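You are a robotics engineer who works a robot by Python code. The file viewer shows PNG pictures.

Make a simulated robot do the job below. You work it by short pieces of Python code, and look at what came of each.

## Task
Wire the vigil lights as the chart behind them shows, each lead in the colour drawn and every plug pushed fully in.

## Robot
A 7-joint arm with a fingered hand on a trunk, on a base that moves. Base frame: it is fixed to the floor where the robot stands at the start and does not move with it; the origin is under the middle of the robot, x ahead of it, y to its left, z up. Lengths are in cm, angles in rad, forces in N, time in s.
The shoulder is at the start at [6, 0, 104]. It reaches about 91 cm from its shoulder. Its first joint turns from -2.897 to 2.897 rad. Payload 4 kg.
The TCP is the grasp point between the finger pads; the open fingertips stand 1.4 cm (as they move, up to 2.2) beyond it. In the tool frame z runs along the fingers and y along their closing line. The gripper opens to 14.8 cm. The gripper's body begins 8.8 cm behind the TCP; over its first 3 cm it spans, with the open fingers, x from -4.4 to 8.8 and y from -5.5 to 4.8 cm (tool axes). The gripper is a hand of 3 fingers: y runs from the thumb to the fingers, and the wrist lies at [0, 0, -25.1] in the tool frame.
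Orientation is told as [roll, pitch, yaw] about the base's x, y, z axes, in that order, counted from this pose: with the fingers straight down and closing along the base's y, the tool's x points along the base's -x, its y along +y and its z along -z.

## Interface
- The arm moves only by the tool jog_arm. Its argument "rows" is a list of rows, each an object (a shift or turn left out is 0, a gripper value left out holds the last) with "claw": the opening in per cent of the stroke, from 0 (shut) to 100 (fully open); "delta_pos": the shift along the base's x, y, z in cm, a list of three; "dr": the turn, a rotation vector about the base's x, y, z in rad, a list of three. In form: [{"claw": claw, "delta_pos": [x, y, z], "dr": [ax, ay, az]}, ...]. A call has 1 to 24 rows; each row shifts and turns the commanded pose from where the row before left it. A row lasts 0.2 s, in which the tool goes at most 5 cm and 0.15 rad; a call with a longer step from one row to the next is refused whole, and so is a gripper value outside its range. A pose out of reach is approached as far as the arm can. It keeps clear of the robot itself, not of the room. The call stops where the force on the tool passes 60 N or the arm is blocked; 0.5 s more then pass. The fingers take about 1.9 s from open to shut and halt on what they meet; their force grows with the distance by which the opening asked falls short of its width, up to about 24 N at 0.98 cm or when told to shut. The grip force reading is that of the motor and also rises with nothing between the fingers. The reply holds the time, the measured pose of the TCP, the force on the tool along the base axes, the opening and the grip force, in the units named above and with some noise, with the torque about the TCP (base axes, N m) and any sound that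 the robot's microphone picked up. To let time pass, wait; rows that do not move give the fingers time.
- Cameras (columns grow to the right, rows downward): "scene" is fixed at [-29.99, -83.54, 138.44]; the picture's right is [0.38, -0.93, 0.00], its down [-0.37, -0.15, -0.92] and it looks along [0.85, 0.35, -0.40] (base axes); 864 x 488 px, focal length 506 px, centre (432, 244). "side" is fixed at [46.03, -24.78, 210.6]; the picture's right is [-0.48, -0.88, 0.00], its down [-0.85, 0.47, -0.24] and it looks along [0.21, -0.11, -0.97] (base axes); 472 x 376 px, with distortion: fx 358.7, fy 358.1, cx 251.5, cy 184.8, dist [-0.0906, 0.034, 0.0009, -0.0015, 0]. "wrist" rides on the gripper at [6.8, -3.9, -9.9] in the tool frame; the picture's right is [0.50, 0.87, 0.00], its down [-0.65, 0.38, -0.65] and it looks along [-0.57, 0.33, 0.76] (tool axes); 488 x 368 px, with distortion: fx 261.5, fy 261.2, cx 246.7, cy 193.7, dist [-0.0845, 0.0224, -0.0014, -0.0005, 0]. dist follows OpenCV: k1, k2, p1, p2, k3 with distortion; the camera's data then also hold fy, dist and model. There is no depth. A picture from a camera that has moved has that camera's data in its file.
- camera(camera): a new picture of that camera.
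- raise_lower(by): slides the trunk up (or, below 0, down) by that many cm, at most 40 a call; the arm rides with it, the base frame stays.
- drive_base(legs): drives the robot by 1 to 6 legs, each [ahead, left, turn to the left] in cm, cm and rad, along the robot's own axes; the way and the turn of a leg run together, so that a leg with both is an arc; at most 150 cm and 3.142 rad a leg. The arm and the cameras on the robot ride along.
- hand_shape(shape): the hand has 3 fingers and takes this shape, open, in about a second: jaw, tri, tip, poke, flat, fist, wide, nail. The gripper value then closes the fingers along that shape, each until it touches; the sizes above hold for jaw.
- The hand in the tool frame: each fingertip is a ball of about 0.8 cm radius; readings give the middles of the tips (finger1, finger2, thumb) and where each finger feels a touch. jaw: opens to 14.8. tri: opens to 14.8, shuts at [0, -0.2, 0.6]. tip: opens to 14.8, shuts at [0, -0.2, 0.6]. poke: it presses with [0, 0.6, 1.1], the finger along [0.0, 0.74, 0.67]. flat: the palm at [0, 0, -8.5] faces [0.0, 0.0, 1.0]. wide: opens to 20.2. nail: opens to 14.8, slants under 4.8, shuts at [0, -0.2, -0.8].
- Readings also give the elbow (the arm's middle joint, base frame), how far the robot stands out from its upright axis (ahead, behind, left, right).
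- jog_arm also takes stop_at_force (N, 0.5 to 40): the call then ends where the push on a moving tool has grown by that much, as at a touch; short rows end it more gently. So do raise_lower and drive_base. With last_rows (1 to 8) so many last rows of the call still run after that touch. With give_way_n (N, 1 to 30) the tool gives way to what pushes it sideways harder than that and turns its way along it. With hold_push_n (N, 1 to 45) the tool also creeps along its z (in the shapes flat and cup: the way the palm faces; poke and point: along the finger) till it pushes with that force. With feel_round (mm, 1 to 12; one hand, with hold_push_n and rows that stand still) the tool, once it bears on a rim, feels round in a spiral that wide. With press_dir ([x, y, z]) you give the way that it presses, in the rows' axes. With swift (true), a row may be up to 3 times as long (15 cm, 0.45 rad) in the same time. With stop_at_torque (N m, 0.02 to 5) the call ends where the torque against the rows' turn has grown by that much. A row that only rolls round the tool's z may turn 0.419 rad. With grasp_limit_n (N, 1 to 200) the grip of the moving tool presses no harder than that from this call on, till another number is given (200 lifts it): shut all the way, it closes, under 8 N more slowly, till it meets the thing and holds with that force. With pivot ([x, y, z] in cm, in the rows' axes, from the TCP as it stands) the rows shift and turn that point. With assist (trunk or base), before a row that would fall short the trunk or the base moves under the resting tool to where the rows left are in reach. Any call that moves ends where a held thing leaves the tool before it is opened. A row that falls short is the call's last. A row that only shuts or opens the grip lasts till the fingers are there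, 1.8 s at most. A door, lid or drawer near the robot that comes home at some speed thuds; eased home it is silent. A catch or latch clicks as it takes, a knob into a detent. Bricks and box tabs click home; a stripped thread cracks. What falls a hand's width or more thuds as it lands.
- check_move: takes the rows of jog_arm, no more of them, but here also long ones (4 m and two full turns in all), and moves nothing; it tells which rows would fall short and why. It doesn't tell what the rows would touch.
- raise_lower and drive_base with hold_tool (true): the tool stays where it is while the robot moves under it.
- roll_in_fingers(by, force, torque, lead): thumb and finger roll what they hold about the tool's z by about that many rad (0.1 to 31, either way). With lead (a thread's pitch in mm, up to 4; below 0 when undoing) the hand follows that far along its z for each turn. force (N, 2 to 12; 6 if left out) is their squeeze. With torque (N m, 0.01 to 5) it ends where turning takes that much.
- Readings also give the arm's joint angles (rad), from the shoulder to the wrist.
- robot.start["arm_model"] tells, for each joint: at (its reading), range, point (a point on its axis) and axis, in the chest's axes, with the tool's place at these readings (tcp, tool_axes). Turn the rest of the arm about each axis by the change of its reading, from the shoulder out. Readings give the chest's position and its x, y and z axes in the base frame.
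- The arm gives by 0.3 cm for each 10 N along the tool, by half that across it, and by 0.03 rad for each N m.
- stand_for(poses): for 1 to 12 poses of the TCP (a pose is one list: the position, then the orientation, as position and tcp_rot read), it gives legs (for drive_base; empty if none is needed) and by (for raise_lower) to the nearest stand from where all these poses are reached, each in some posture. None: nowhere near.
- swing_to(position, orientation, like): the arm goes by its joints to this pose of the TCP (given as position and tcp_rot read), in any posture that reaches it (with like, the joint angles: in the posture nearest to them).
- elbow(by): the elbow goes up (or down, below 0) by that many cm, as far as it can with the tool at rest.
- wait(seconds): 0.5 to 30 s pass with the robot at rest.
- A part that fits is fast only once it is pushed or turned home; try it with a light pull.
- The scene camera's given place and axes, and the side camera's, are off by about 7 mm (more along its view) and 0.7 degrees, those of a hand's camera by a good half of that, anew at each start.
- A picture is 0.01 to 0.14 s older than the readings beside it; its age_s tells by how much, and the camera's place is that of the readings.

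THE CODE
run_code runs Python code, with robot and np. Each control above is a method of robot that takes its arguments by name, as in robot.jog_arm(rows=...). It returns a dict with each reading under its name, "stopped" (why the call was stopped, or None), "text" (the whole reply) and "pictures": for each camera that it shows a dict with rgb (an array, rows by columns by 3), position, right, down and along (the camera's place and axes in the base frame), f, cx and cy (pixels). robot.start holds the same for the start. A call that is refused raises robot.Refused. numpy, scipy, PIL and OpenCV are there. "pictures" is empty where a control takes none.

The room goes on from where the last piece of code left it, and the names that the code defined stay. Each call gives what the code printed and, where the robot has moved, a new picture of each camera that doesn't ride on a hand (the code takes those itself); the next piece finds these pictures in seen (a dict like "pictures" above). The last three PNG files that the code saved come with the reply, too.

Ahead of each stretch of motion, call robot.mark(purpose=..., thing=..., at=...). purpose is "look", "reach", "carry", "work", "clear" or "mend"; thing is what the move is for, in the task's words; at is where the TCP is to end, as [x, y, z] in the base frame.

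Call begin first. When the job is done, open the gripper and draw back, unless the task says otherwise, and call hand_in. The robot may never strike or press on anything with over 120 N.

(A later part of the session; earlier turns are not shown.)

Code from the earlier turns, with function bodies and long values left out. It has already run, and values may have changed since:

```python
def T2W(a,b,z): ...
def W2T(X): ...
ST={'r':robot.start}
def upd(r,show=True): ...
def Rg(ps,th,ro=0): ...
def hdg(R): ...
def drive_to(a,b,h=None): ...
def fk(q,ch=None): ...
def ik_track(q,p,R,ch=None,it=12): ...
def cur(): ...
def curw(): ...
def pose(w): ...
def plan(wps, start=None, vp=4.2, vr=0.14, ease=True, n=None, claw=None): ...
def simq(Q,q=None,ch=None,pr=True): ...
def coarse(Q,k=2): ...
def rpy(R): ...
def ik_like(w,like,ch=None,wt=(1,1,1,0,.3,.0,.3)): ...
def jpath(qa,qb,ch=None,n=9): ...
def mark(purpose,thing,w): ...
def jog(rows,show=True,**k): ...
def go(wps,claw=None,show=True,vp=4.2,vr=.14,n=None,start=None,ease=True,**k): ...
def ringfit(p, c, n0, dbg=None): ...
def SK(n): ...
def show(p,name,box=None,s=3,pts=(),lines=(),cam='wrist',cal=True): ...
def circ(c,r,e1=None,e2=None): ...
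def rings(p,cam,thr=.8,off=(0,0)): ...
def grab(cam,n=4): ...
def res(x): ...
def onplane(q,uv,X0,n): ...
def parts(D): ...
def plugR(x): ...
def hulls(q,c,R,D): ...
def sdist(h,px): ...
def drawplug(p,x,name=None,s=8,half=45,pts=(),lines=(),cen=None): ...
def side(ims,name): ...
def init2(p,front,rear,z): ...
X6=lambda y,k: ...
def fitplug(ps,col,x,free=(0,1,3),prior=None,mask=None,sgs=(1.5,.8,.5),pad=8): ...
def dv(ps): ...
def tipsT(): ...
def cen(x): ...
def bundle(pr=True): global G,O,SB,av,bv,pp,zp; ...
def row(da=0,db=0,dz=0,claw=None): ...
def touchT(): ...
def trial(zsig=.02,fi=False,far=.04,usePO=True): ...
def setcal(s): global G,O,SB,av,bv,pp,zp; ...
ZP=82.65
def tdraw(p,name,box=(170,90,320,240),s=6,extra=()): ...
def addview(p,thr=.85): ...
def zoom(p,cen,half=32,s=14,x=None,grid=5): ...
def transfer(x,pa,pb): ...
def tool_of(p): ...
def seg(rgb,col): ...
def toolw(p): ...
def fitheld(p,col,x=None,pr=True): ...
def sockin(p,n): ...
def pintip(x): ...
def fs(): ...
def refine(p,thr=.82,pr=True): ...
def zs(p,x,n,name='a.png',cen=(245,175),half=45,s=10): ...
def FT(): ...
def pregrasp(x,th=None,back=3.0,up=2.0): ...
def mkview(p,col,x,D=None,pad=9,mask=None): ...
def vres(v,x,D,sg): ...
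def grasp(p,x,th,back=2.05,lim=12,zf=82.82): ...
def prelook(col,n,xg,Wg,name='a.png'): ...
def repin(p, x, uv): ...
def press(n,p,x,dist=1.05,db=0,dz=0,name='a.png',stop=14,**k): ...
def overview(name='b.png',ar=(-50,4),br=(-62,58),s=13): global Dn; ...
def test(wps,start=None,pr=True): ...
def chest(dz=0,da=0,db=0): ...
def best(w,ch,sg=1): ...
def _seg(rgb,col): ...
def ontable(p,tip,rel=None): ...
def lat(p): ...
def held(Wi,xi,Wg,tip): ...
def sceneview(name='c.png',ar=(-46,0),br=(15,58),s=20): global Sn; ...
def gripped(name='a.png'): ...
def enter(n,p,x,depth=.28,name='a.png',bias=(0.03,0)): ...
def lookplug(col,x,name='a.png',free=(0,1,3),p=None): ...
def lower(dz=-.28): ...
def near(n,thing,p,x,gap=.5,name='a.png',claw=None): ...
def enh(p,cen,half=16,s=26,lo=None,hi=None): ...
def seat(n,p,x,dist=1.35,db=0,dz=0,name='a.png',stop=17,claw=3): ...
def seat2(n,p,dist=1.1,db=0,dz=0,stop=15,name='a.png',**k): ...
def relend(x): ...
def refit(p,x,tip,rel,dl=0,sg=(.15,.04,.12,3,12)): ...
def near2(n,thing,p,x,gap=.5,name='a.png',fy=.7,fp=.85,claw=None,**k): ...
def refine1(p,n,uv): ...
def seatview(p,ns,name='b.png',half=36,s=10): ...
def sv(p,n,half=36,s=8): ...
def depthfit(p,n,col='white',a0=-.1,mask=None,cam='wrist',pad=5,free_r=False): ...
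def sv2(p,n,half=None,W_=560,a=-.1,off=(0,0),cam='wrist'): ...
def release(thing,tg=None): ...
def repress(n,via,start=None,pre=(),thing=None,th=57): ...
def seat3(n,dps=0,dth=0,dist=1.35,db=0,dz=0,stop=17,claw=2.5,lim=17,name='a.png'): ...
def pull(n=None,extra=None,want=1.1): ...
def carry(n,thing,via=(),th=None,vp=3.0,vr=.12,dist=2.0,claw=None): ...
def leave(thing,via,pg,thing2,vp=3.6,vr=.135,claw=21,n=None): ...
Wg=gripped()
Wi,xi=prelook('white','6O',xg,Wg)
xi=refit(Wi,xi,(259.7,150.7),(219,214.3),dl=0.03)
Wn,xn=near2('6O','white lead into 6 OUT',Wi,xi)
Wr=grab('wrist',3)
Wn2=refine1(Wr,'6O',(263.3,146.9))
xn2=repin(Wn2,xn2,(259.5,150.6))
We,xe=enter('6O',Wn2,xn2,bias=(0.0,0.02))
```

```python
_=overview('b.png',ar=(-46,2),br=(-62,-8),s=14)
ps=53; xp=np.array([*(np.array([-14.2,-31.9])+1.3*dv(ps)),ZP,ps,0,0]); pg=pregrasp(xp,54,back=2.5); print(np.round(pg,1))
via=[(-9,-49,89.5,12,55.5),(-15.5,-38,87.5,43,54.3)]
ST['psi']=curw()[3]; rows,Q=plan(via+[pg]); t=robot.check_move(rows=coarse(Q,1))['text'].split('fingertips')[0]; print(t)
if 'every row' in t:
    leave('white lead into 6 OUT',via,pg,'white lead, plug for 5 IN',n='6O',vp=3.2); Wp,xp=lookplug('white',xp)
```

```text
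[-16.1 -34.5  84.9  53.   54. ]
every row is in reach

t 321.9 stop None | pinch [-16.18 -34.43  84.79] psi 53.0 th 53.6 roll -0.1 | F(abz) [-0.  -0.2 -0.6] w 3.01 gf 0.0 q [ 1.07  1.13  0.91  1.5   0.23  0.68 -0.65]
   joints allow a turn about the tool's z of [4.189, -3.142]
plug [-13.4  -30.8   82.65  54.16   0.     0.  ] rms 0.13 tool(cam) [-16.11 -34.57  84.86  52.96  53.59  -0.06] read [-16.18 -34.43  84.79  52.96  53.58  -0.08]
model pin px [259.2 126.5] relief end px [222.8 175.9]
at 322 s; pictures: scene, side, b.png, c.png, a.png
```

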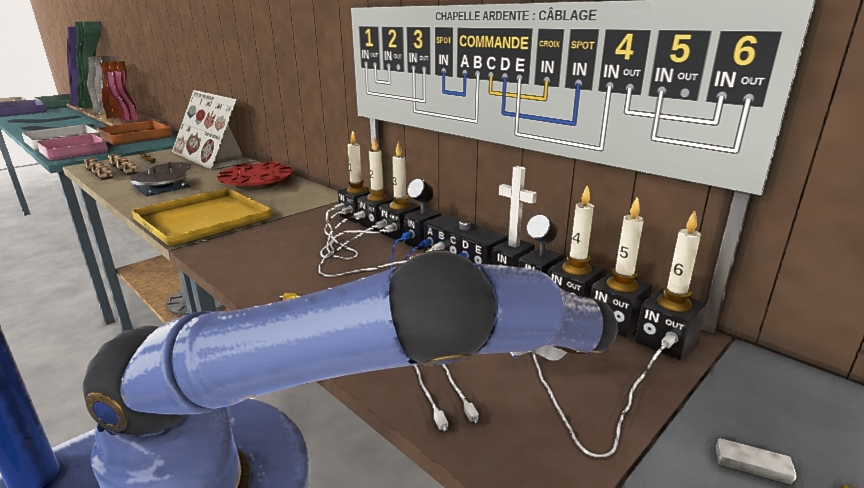

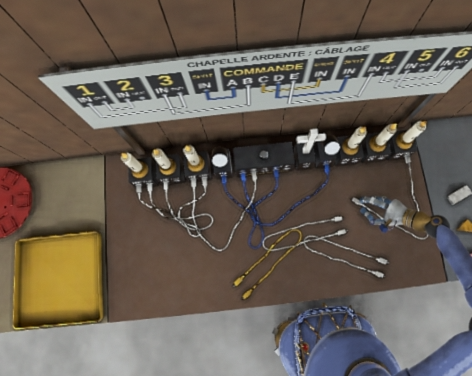

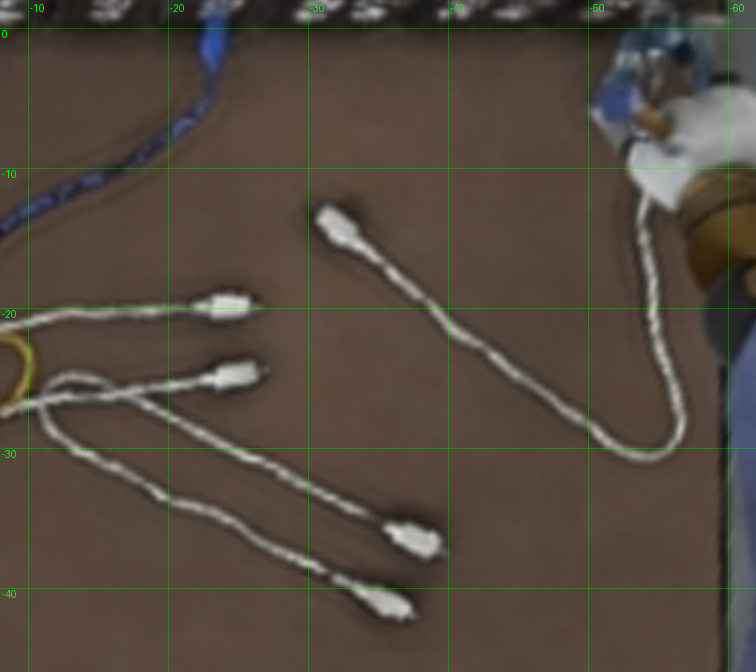

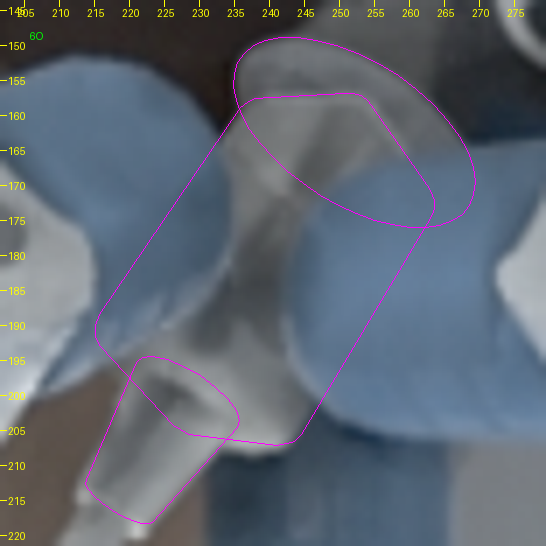

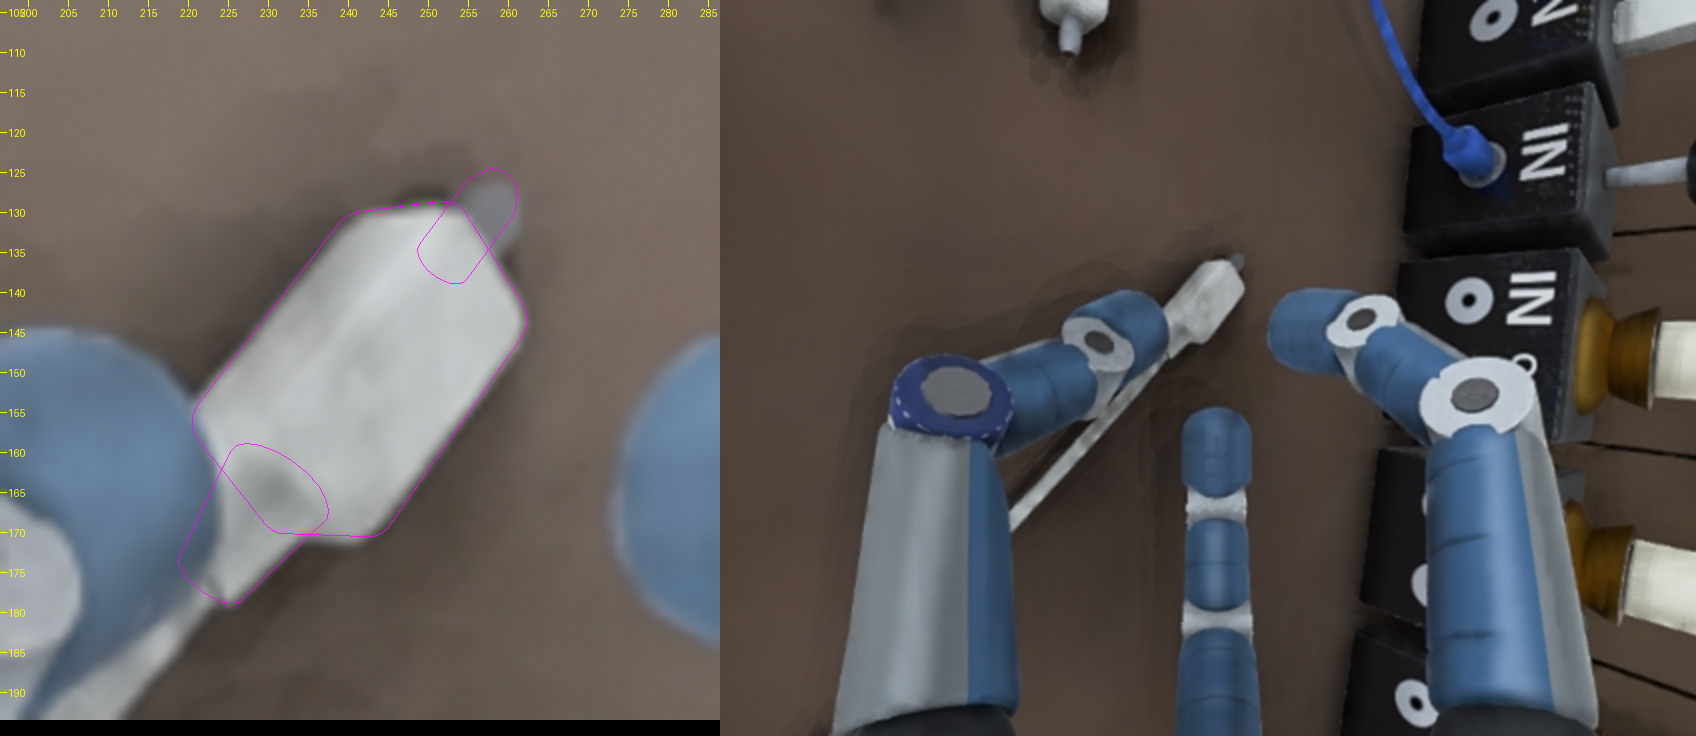

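```python
xp[3]=53.5
grasp(Wp,xp,54,back=2.05,zf=82.8); Wg=gripped(); enh(Wg,(238,185),45,9).save('b.png'); print(toolw(Wg).round(2))
```

```text
t 324.3 stop None | pinch [-14.69 -32.35  82.74] psi 53.6 th 54.0 roll -0.1 | F(abz) [-0.1 -0.5  1.1] w 1.82 gf 8.7 q [ 1.01  1.18  0.9   1.47  0.22  0.64 -0.66]
   mean force [-0.12, 0.22, 1.69]
   touch [[0.13, 0.55, 0.89], [-0.89, 0.46, 0.44], [-0.26, -0.94, 0.45]]
   joints allow a turn about the tool's z of [4.189, -3.142]
   t 324.3 w 1.82 gf 8.7 r [0.69 1.49 1.36] z [0.11 0.47 0.44] tipz [84.12 82.96 82.81] touch [[-13.85, -31.9, 83.43], [-14.04, -32.88, 82.95], [-15.32, -32.04, 82.81]] mF [-0.12, 0.22, 1.69]
[-0.2  0.2  1.7]
model pin px [265.4 151.7] relief end px [222.8 212.7]
[-14.61 -32.29  82.74  53.48  54.03  -0.09]
at 324 s; pictures: scene, side, a.png, b.png
```

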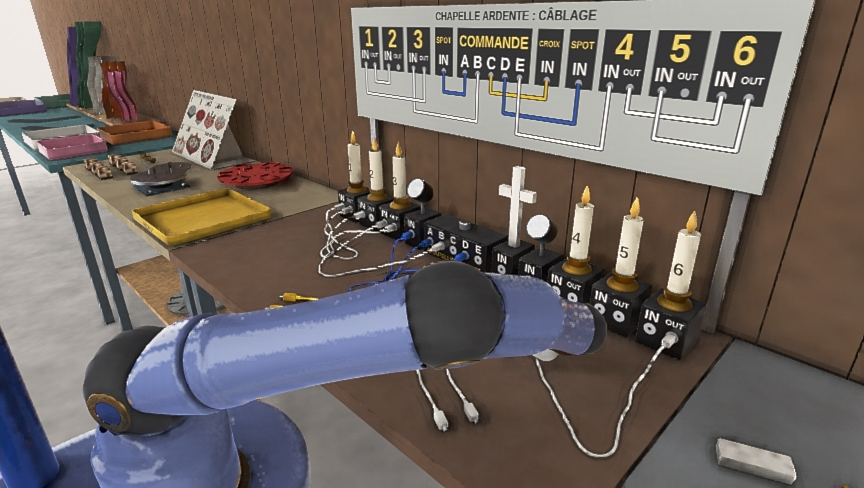

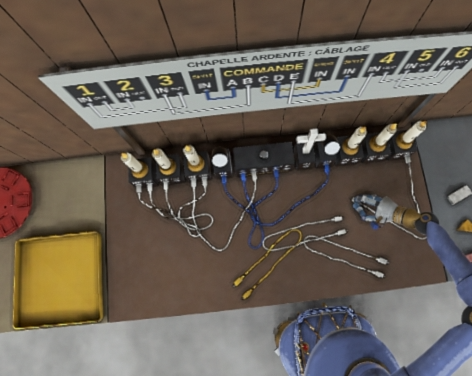

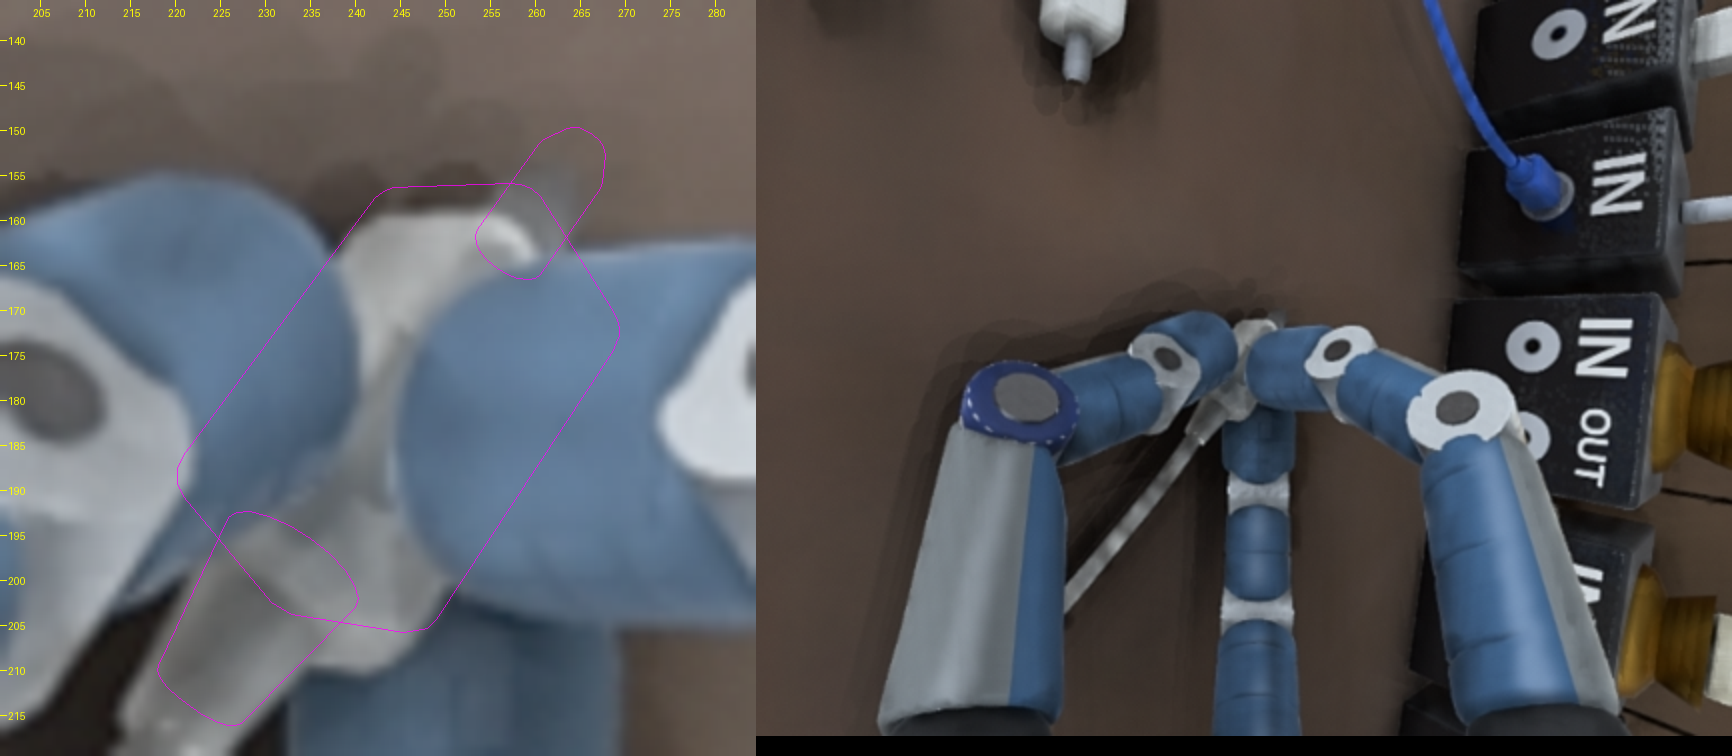

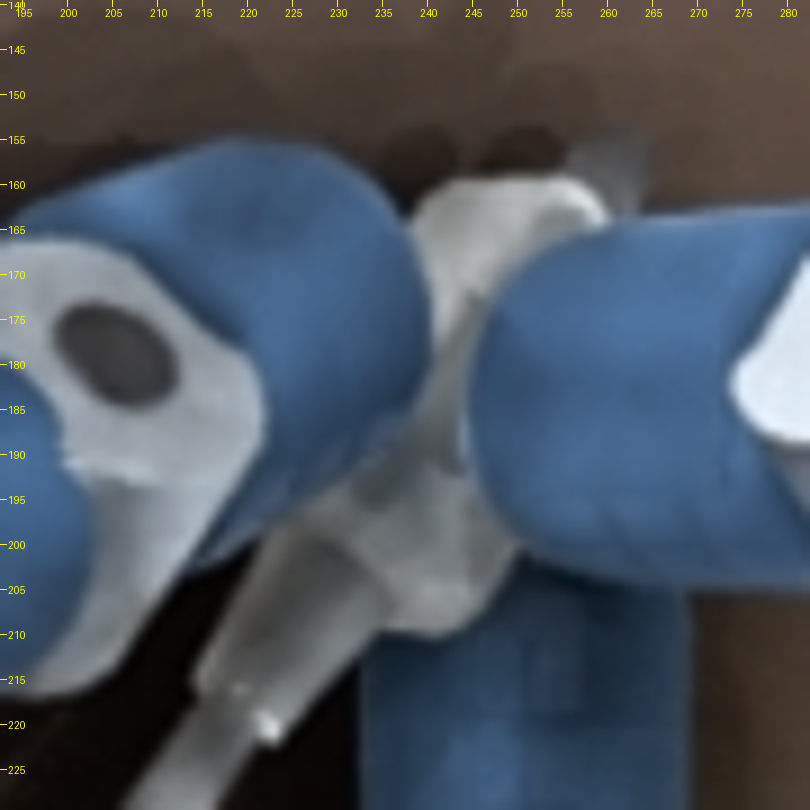

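```python
xg=ontable(Wg,(261.8,154.5),(218.3,218.5)); print(xg.round(2))
w=curw()
carry('5I','white lead, plug for 5 IN',via=[(w[0]+.7,w[1]-.8,85.4,46,54),(-9.5,-38.3,86.9,13,56)],th=57,vp=2.8)
Wi,xi=prelook('white','5I',xg,Wg)
```

```text
pin from pinch: along 2.80 left 0.10 down 0.09 yaw 1.0
[-13.61 -30.79  82.65  54.44   0.     0.  ]
t 327.6 stop None | pinch [ -5.09 -39.36  86.64] psi 0.3 th 57.0 roll -0.1 | F(abz) [0.1 0.2 0.1] w 1.39 gf 4.7 q [ 0.89  1.07  0.9   1.62  0.58 -0.3  -0.32]
   mean force [0.23, -0.35, -0.13]
   touch [None, [-0.91, 0.17, 0.5], [-0.24, -0.97, 0.45]]
   joints allow a turn about the tool's z of [4.538, -6.283]
   t 327.6 w 1.39 gf 4.7 r [0.66 1.43 1.26] z [0.21 0.44 0.55] tipz [87.97 86.73 86.69] touch [None, [-5.19, -39.96, 86.68], [-5.23, -38.64, 86.71]] mF [0.23, -0.35, -0.13]
refine ['4O', '5I'] [0.09 0.09 0.03] res 0.47
as gripped [ -3.26 -39.21  86.7    1.32   3.19  -0.12] pin [ -2.27 -39.19  86.76] socket -39.23 85.95 pin px [261.8 154.5]
at 328 s; pictures: scene, side, a.png
```

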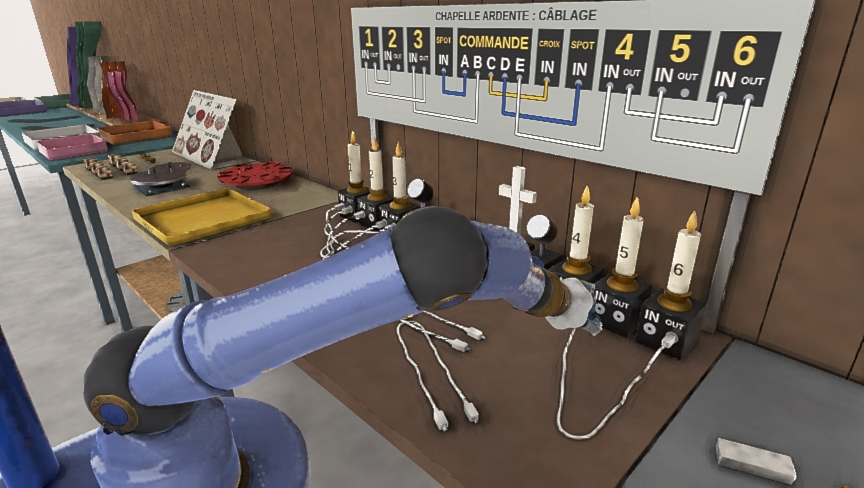

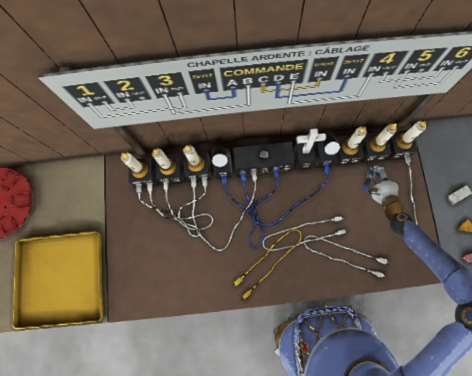

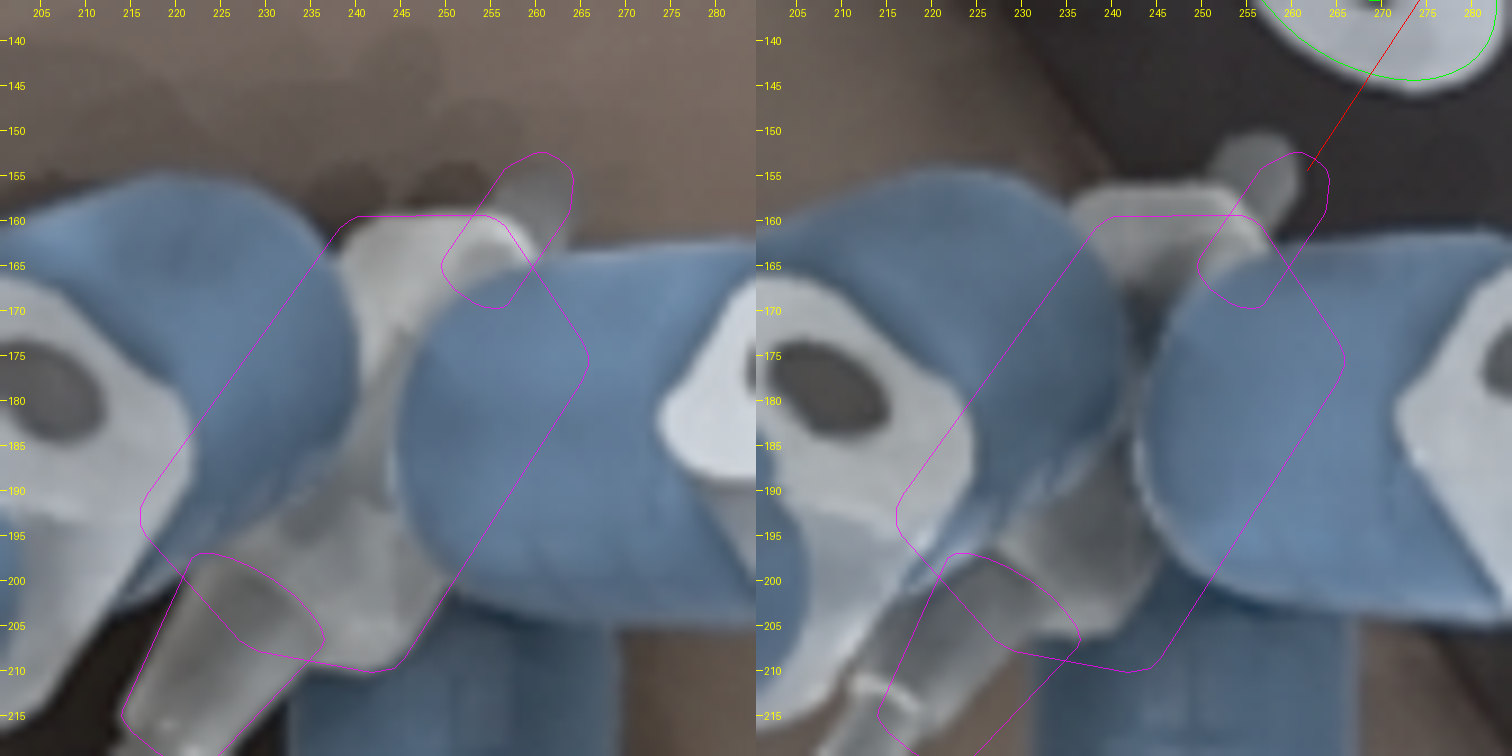

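```python
print(lat(Wi)-lat(Wg)); xi0=xi.copy(); xi=refit(Wi,xi0,(257.8,151.9),(215.3,214),dl=0.0,sg=(.3,.05,.3,3,12))
zs(Wi,xi,'5I','a.png',(240,183),45,10)
```

```text
0.08309773090682712
change slide/lat/up/yaw/pitch [ 0.17  0.02 -0.41  0.87  0.6 ] pose [ -3.08 -39.16  86.32   2.19   3.79  -0.12] pin [ -2.08 -39.12  86.38] +- [0.05 0.05 0.07] from pinch [ 2.99  0.19 -0.31] res [0.1 0.1 0.2 0.1]
at 328 s; pictures: a.png
```

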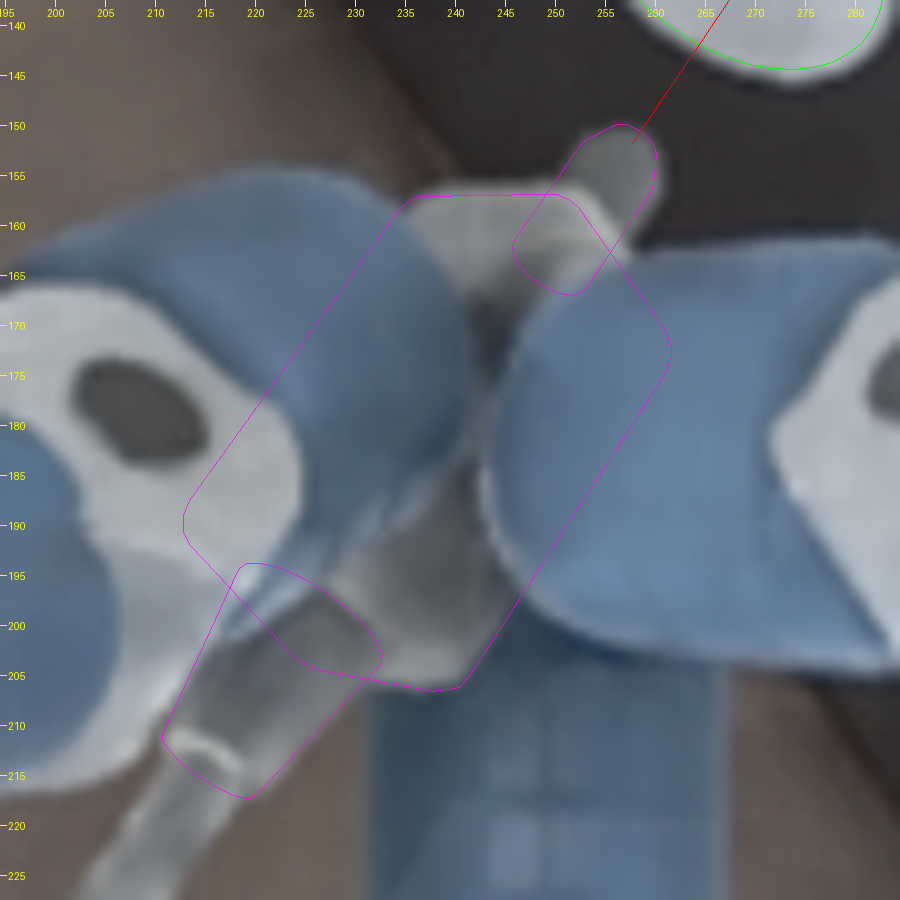

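```python
Wn,xn=near2('5I','white lead into 5 IN',Wi,xi,fp=.4); enh(Wn,(258,150),18,22).save('b.png')
```

```text
shift [ 1.59 -0.03 -0.36] turn -1.5 -1.5
t 328.7 stop None | pinch [ -3.65 -39.3   86.1 ] psi -1.3 th 55.9 roll 0.1 | F(abz) [-0.5  0.4 -0.2] w 1.4 gf 5.2 q [ 0.8   1.05  0.82  1.55  0.68 -0.27 -0.33]
   touch [None, [-0.91, 0.24, 0.4], [-0.15, -1.0, 0.48]]
   joints allow a turn about the tool's z of [4.712, -6.283]
   t 328.7 w 1.4 gf 5.2 r [0.67 1.33 1.26] z [0.15 0.41 0.55] tipz [87.47 86.21 86.15] touch [None, [-3.83, -39.96, 86.22], [-3.7, -38.5, 86.21]] mF None
refine ['4O', '5I', '6I'] [ 0.03 -0.    0.08] res 0.73
plug [ -1.58 -39.26  85.81   0.45   2.5    0.08] pin [ -0.58 -39.25  85.85] socket -39.23 85.95 pin px [257.8 151.9] rel px [215.4 214.1]
at 329 s; pictures: scene, side, a.png, b.png
```

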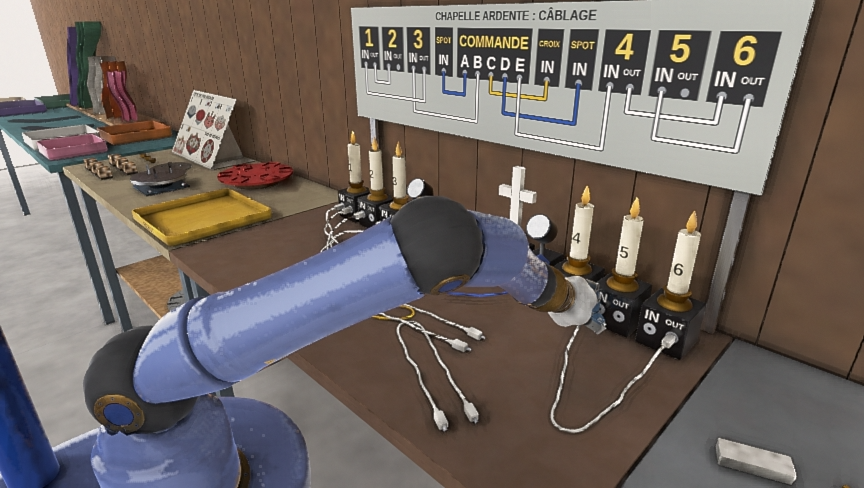

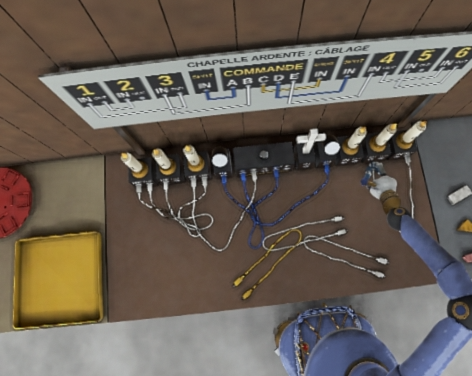

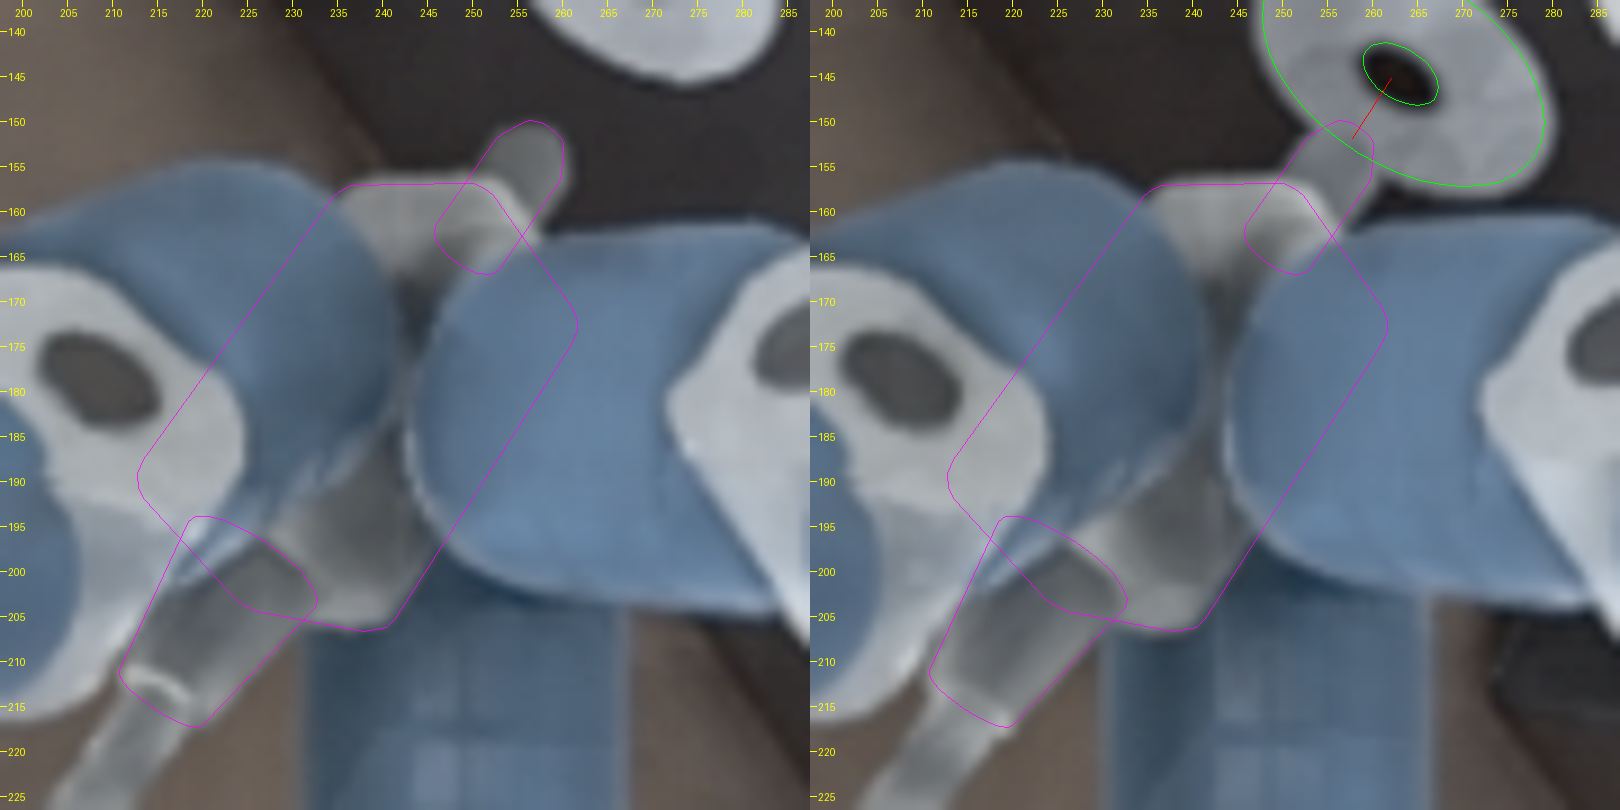

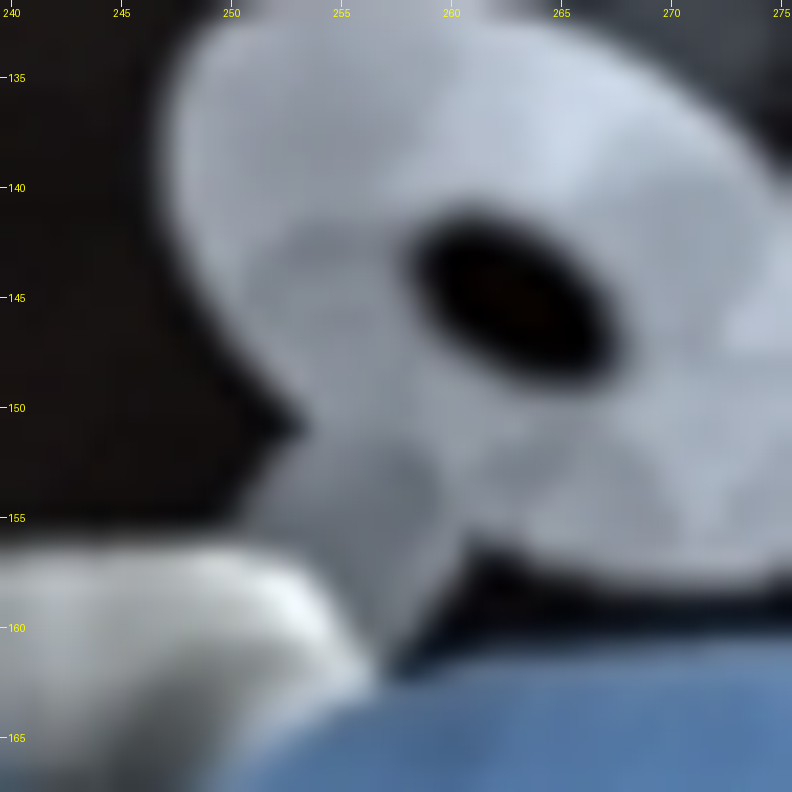

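```python
Wn2=refine1(Wn,'5I',(262.8,145.2)); xn2=transfer(xi,Wi,Wn2); xn2=repin(Wn2,xn2,(257.9,152.2))
We,xe=enter('5I',Wn2,xn2,bias=(0.0,0.02)); side([enh(We,(256,154),18,22)],'b.png')
```

```text
refine1 [0.02 0.   0.02]
shift [0.58 0.02 0.07]
t 331.0 stop None | pinch [ -2.82 -39.38  86.4 ] psi -1.2 th 55.9 roll 0.1 | F(abz) [-1.7  0.8  0.5] w 1.3 gf 10.4 q [ 0.77  1.05  0.78  1.51  0.71 -0.24 -0.34]
   mean force [-2.34, 1.79, 0.51]
   touch [[-0.02, 0.05, 0.81], [-0.8, 0.36, 0.42], [-0.08, -1.0, 0.46]]
   joints allow a turn about the tool's z of [4.712, -6.283]
   t 331.0 w 1.3 gf 10.4 r [0.33 1.38 1.24] z [0.17 0.39 0.53] tipz [87.47 86.55 86.49] touch [[-2.27, -39.45, 86.85], [-2.89, -40.09, 86.64], [-2.86, -38.56, 86.57]] mF [-2.34, 1.79, 0.51]
F [-2.9  0.7  0.5]
refine ['4O', '6I'] [ 0.12  0.03 -0.01] res 0.16
pin [  0.24 -39.33  86.12]
at 331 s; pictures: scene, side, a.png, b.png
```

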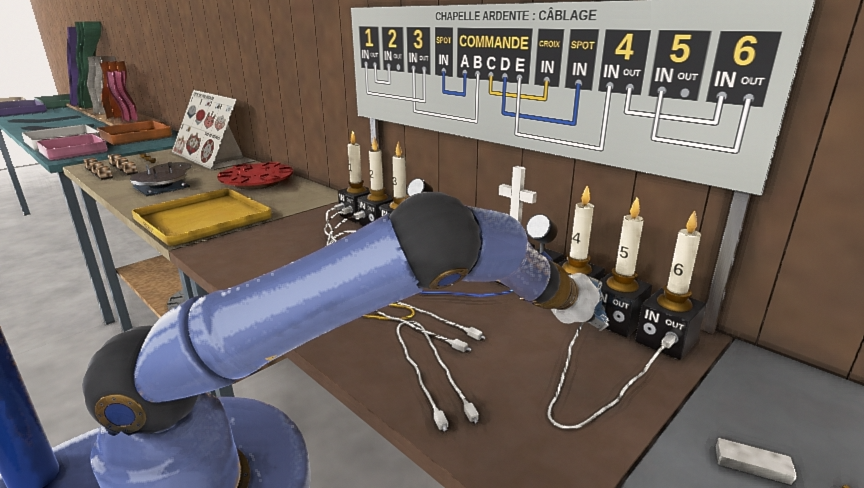

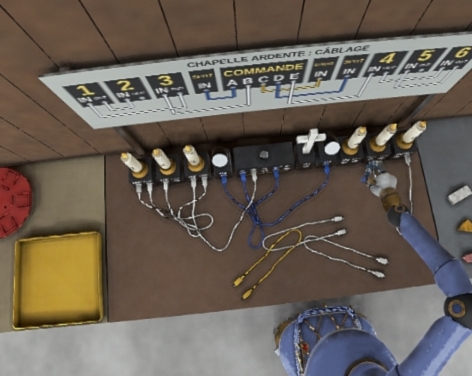

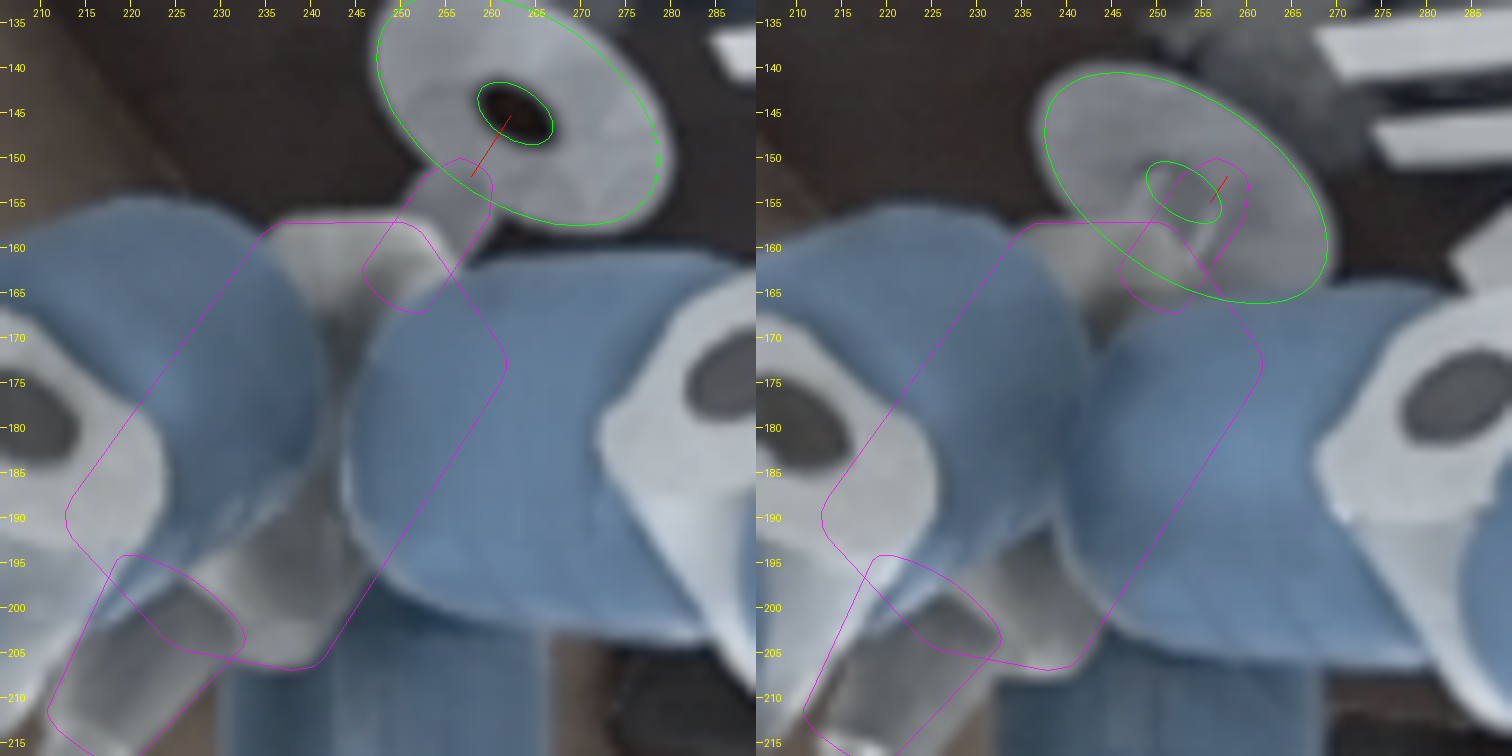

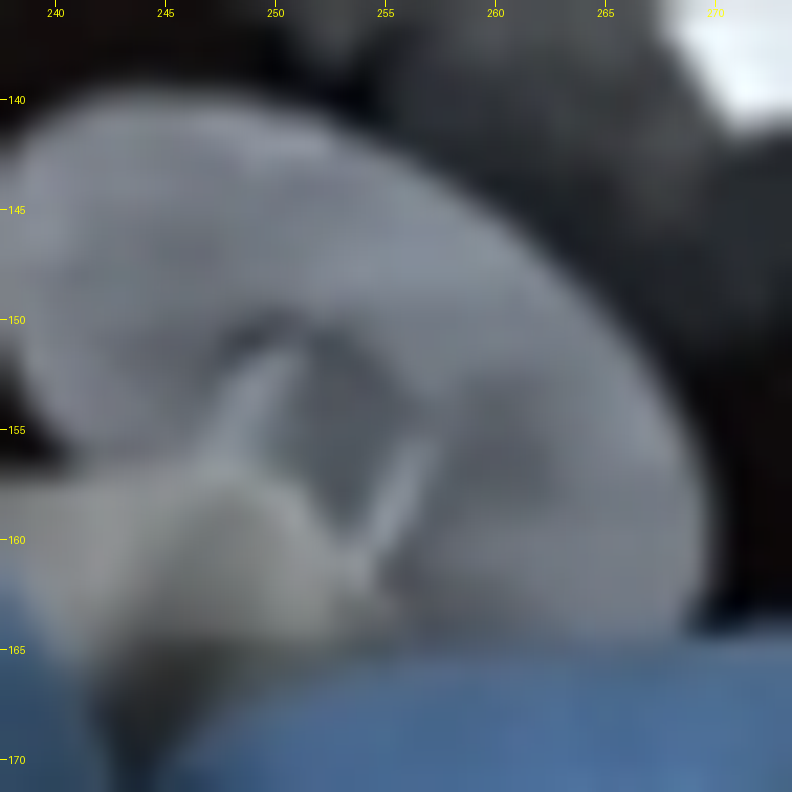

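```python
Ws=seat3('5I',dist=1.45,dz=-.03,db=.08,lim=16)
```

```text
t 334.4 stop None | pinch [ -1.83 -39.38  86.49] psi -1.4 th 55.8 roll -0.0 | F(abz) [-13.7  -1.7   2.6] w 1.49 gf 16.0 q [ 0.72  1.04  0.73  1.46  0.75 -0.21 -0.35]
   mean force [-13.4, 4.52, 2.49]
   touch [[-0.08, -0.42, 0.73], [-0.83, 0.18, 0.4], [-0.1, -1.03, 0.38]]
   joints allow a turn about the tool's z of [4.712, -6.283]
   heard snap
   t 334.4 w 1.49 gf 16.0 r [0.11 1.24 1.16] z [-0.14  0.39  0.43] tipz [87.56 86.65 86.68] touch [[-1.49, -39.06, 86.75], [-1.98, -39.95, 86.65], [-1.95, -38.53, 86.68]] mF [-13.4, 4.52, 2.49]
F [-14.1  -1.    2.5] heard snap
refine ['4O', '6I'] [ 0.1  -0.02  0.15] res 0.20
pull [-0.1 -1.1  1.8] [ 1.3 -1.1  1. ] None [ -2.12 -39.29  86.42  -1.56  56.03  -0.09]
at 336 s; pictures: scene, side, a.png
```

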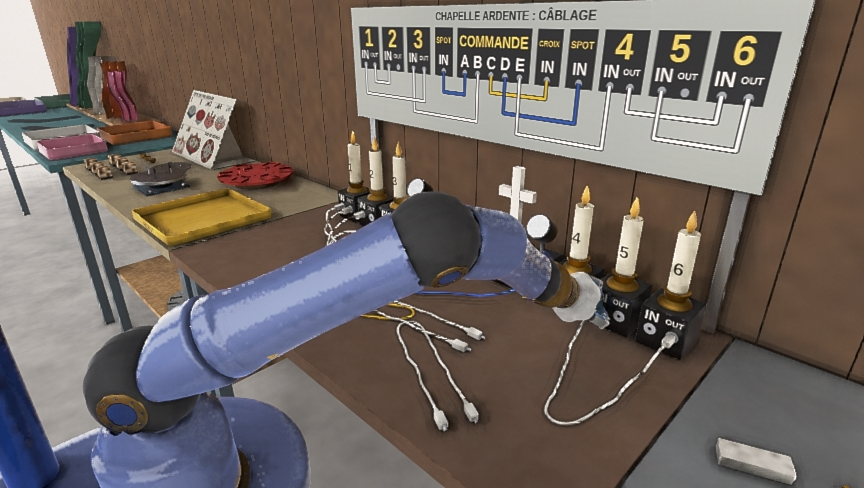

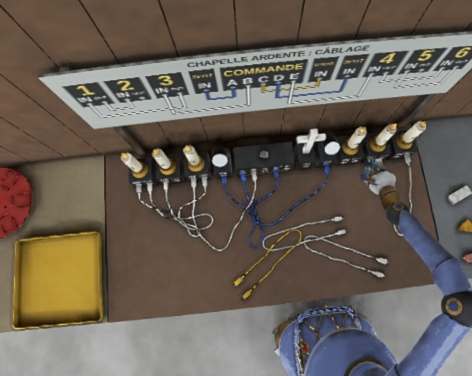

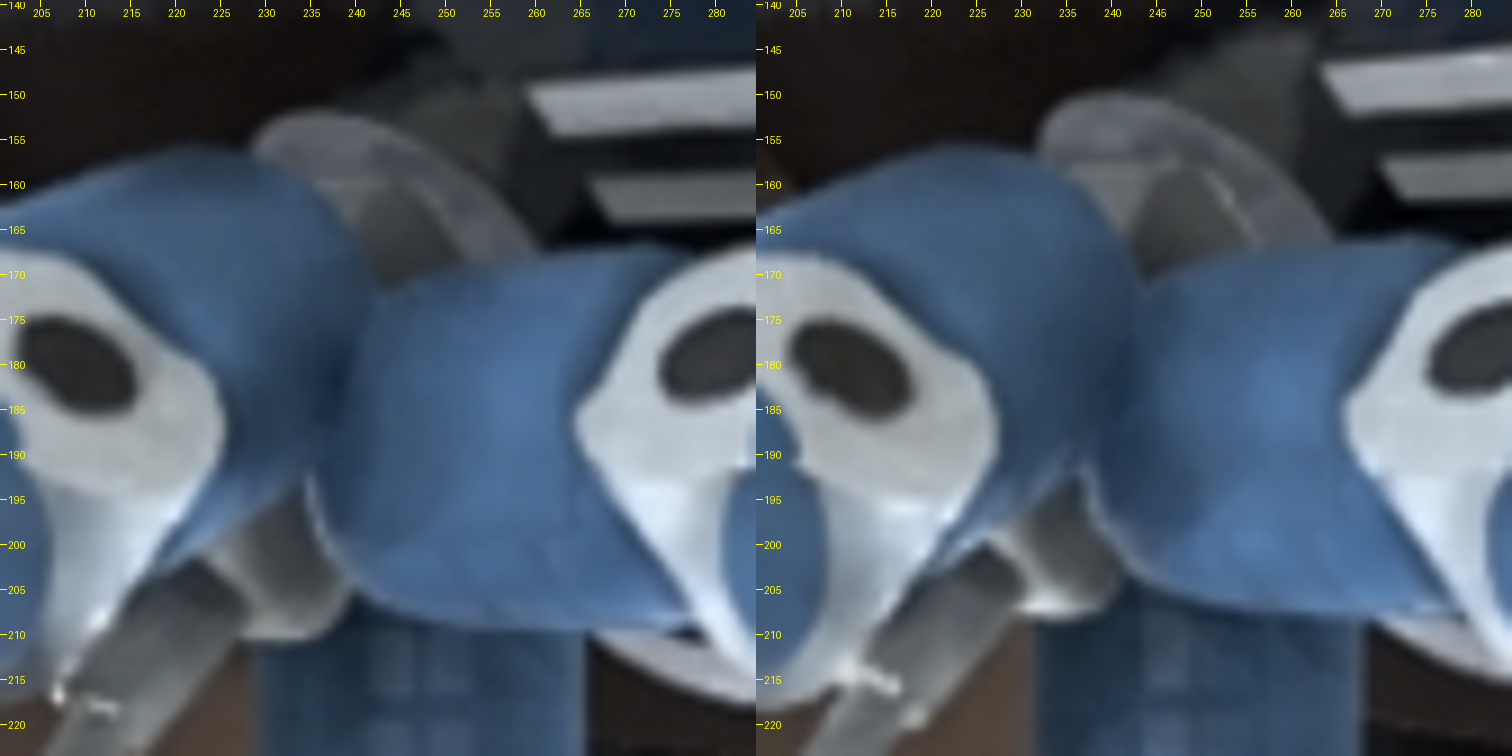

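```python
_=overview('b.png',ar=(-48,2),br=(-60,22),s=15)
ps=-88; xp=np.array([*(np.array([-19.9,-24.0])+1.3*dv(ps)),ZP,ps,0,0]); pg=pregrasp(xp,54,back=2.5); print(np.round(pg,1))
via=[(-11,-35,90.5,-15,55.5),(-18,-24,89,-65,54)]
ST['psi']=curw()[3]; Q=test(via+[pg])
```

```text
[-20.  -20.8  84.9 -88.   54. ]
0 [ -2.1 -39.3  86.4  -1.6  56.   -0.1] [ 0.74  1.05  0.77  1.49  0.71 -0.24 -0.33] 0.000 elb [-51. -43. 118.]
3 [-10.6 -35.4  90.5 -13.7  55.5  -0. ] [ 0.83  0.84  0.93  1.9   0.8  -0.64 -0.14] 0.000 elb [-55. -42. 124.]
6 [-15.1 -29.5  90.1 -37.2  54.6   0. ] [ 0.54  0.84  0.94  1.92  1.15 -1.17  0.06] 0.000 elb [-50. -36. 125.]
9 [-17.6 -24.8  89.2 -60.6  54.    0. ] [ 0.25  0.98  0.91  1.65  1.43 -1.56  0.2 ] 0.000 elb [-46. -29. 121.]
12 [-19.7 -21.3  85.8 -84.1  54.    0. ] [ 0.03  1.18  0.86  1.25  1.62 -1.83  0.36] 0.000 elb [-42. -23. 114.]
13 [-20.  -20.8  84.9 -88.   54.    0. ] [-0.    1.23  0.85  1.17  1.64 -1.86  0.38] 0.000 elb [-42. -22. 113.]
13 rows; every row is in reach

at 336 s; pictures: scene, side, b.png
```

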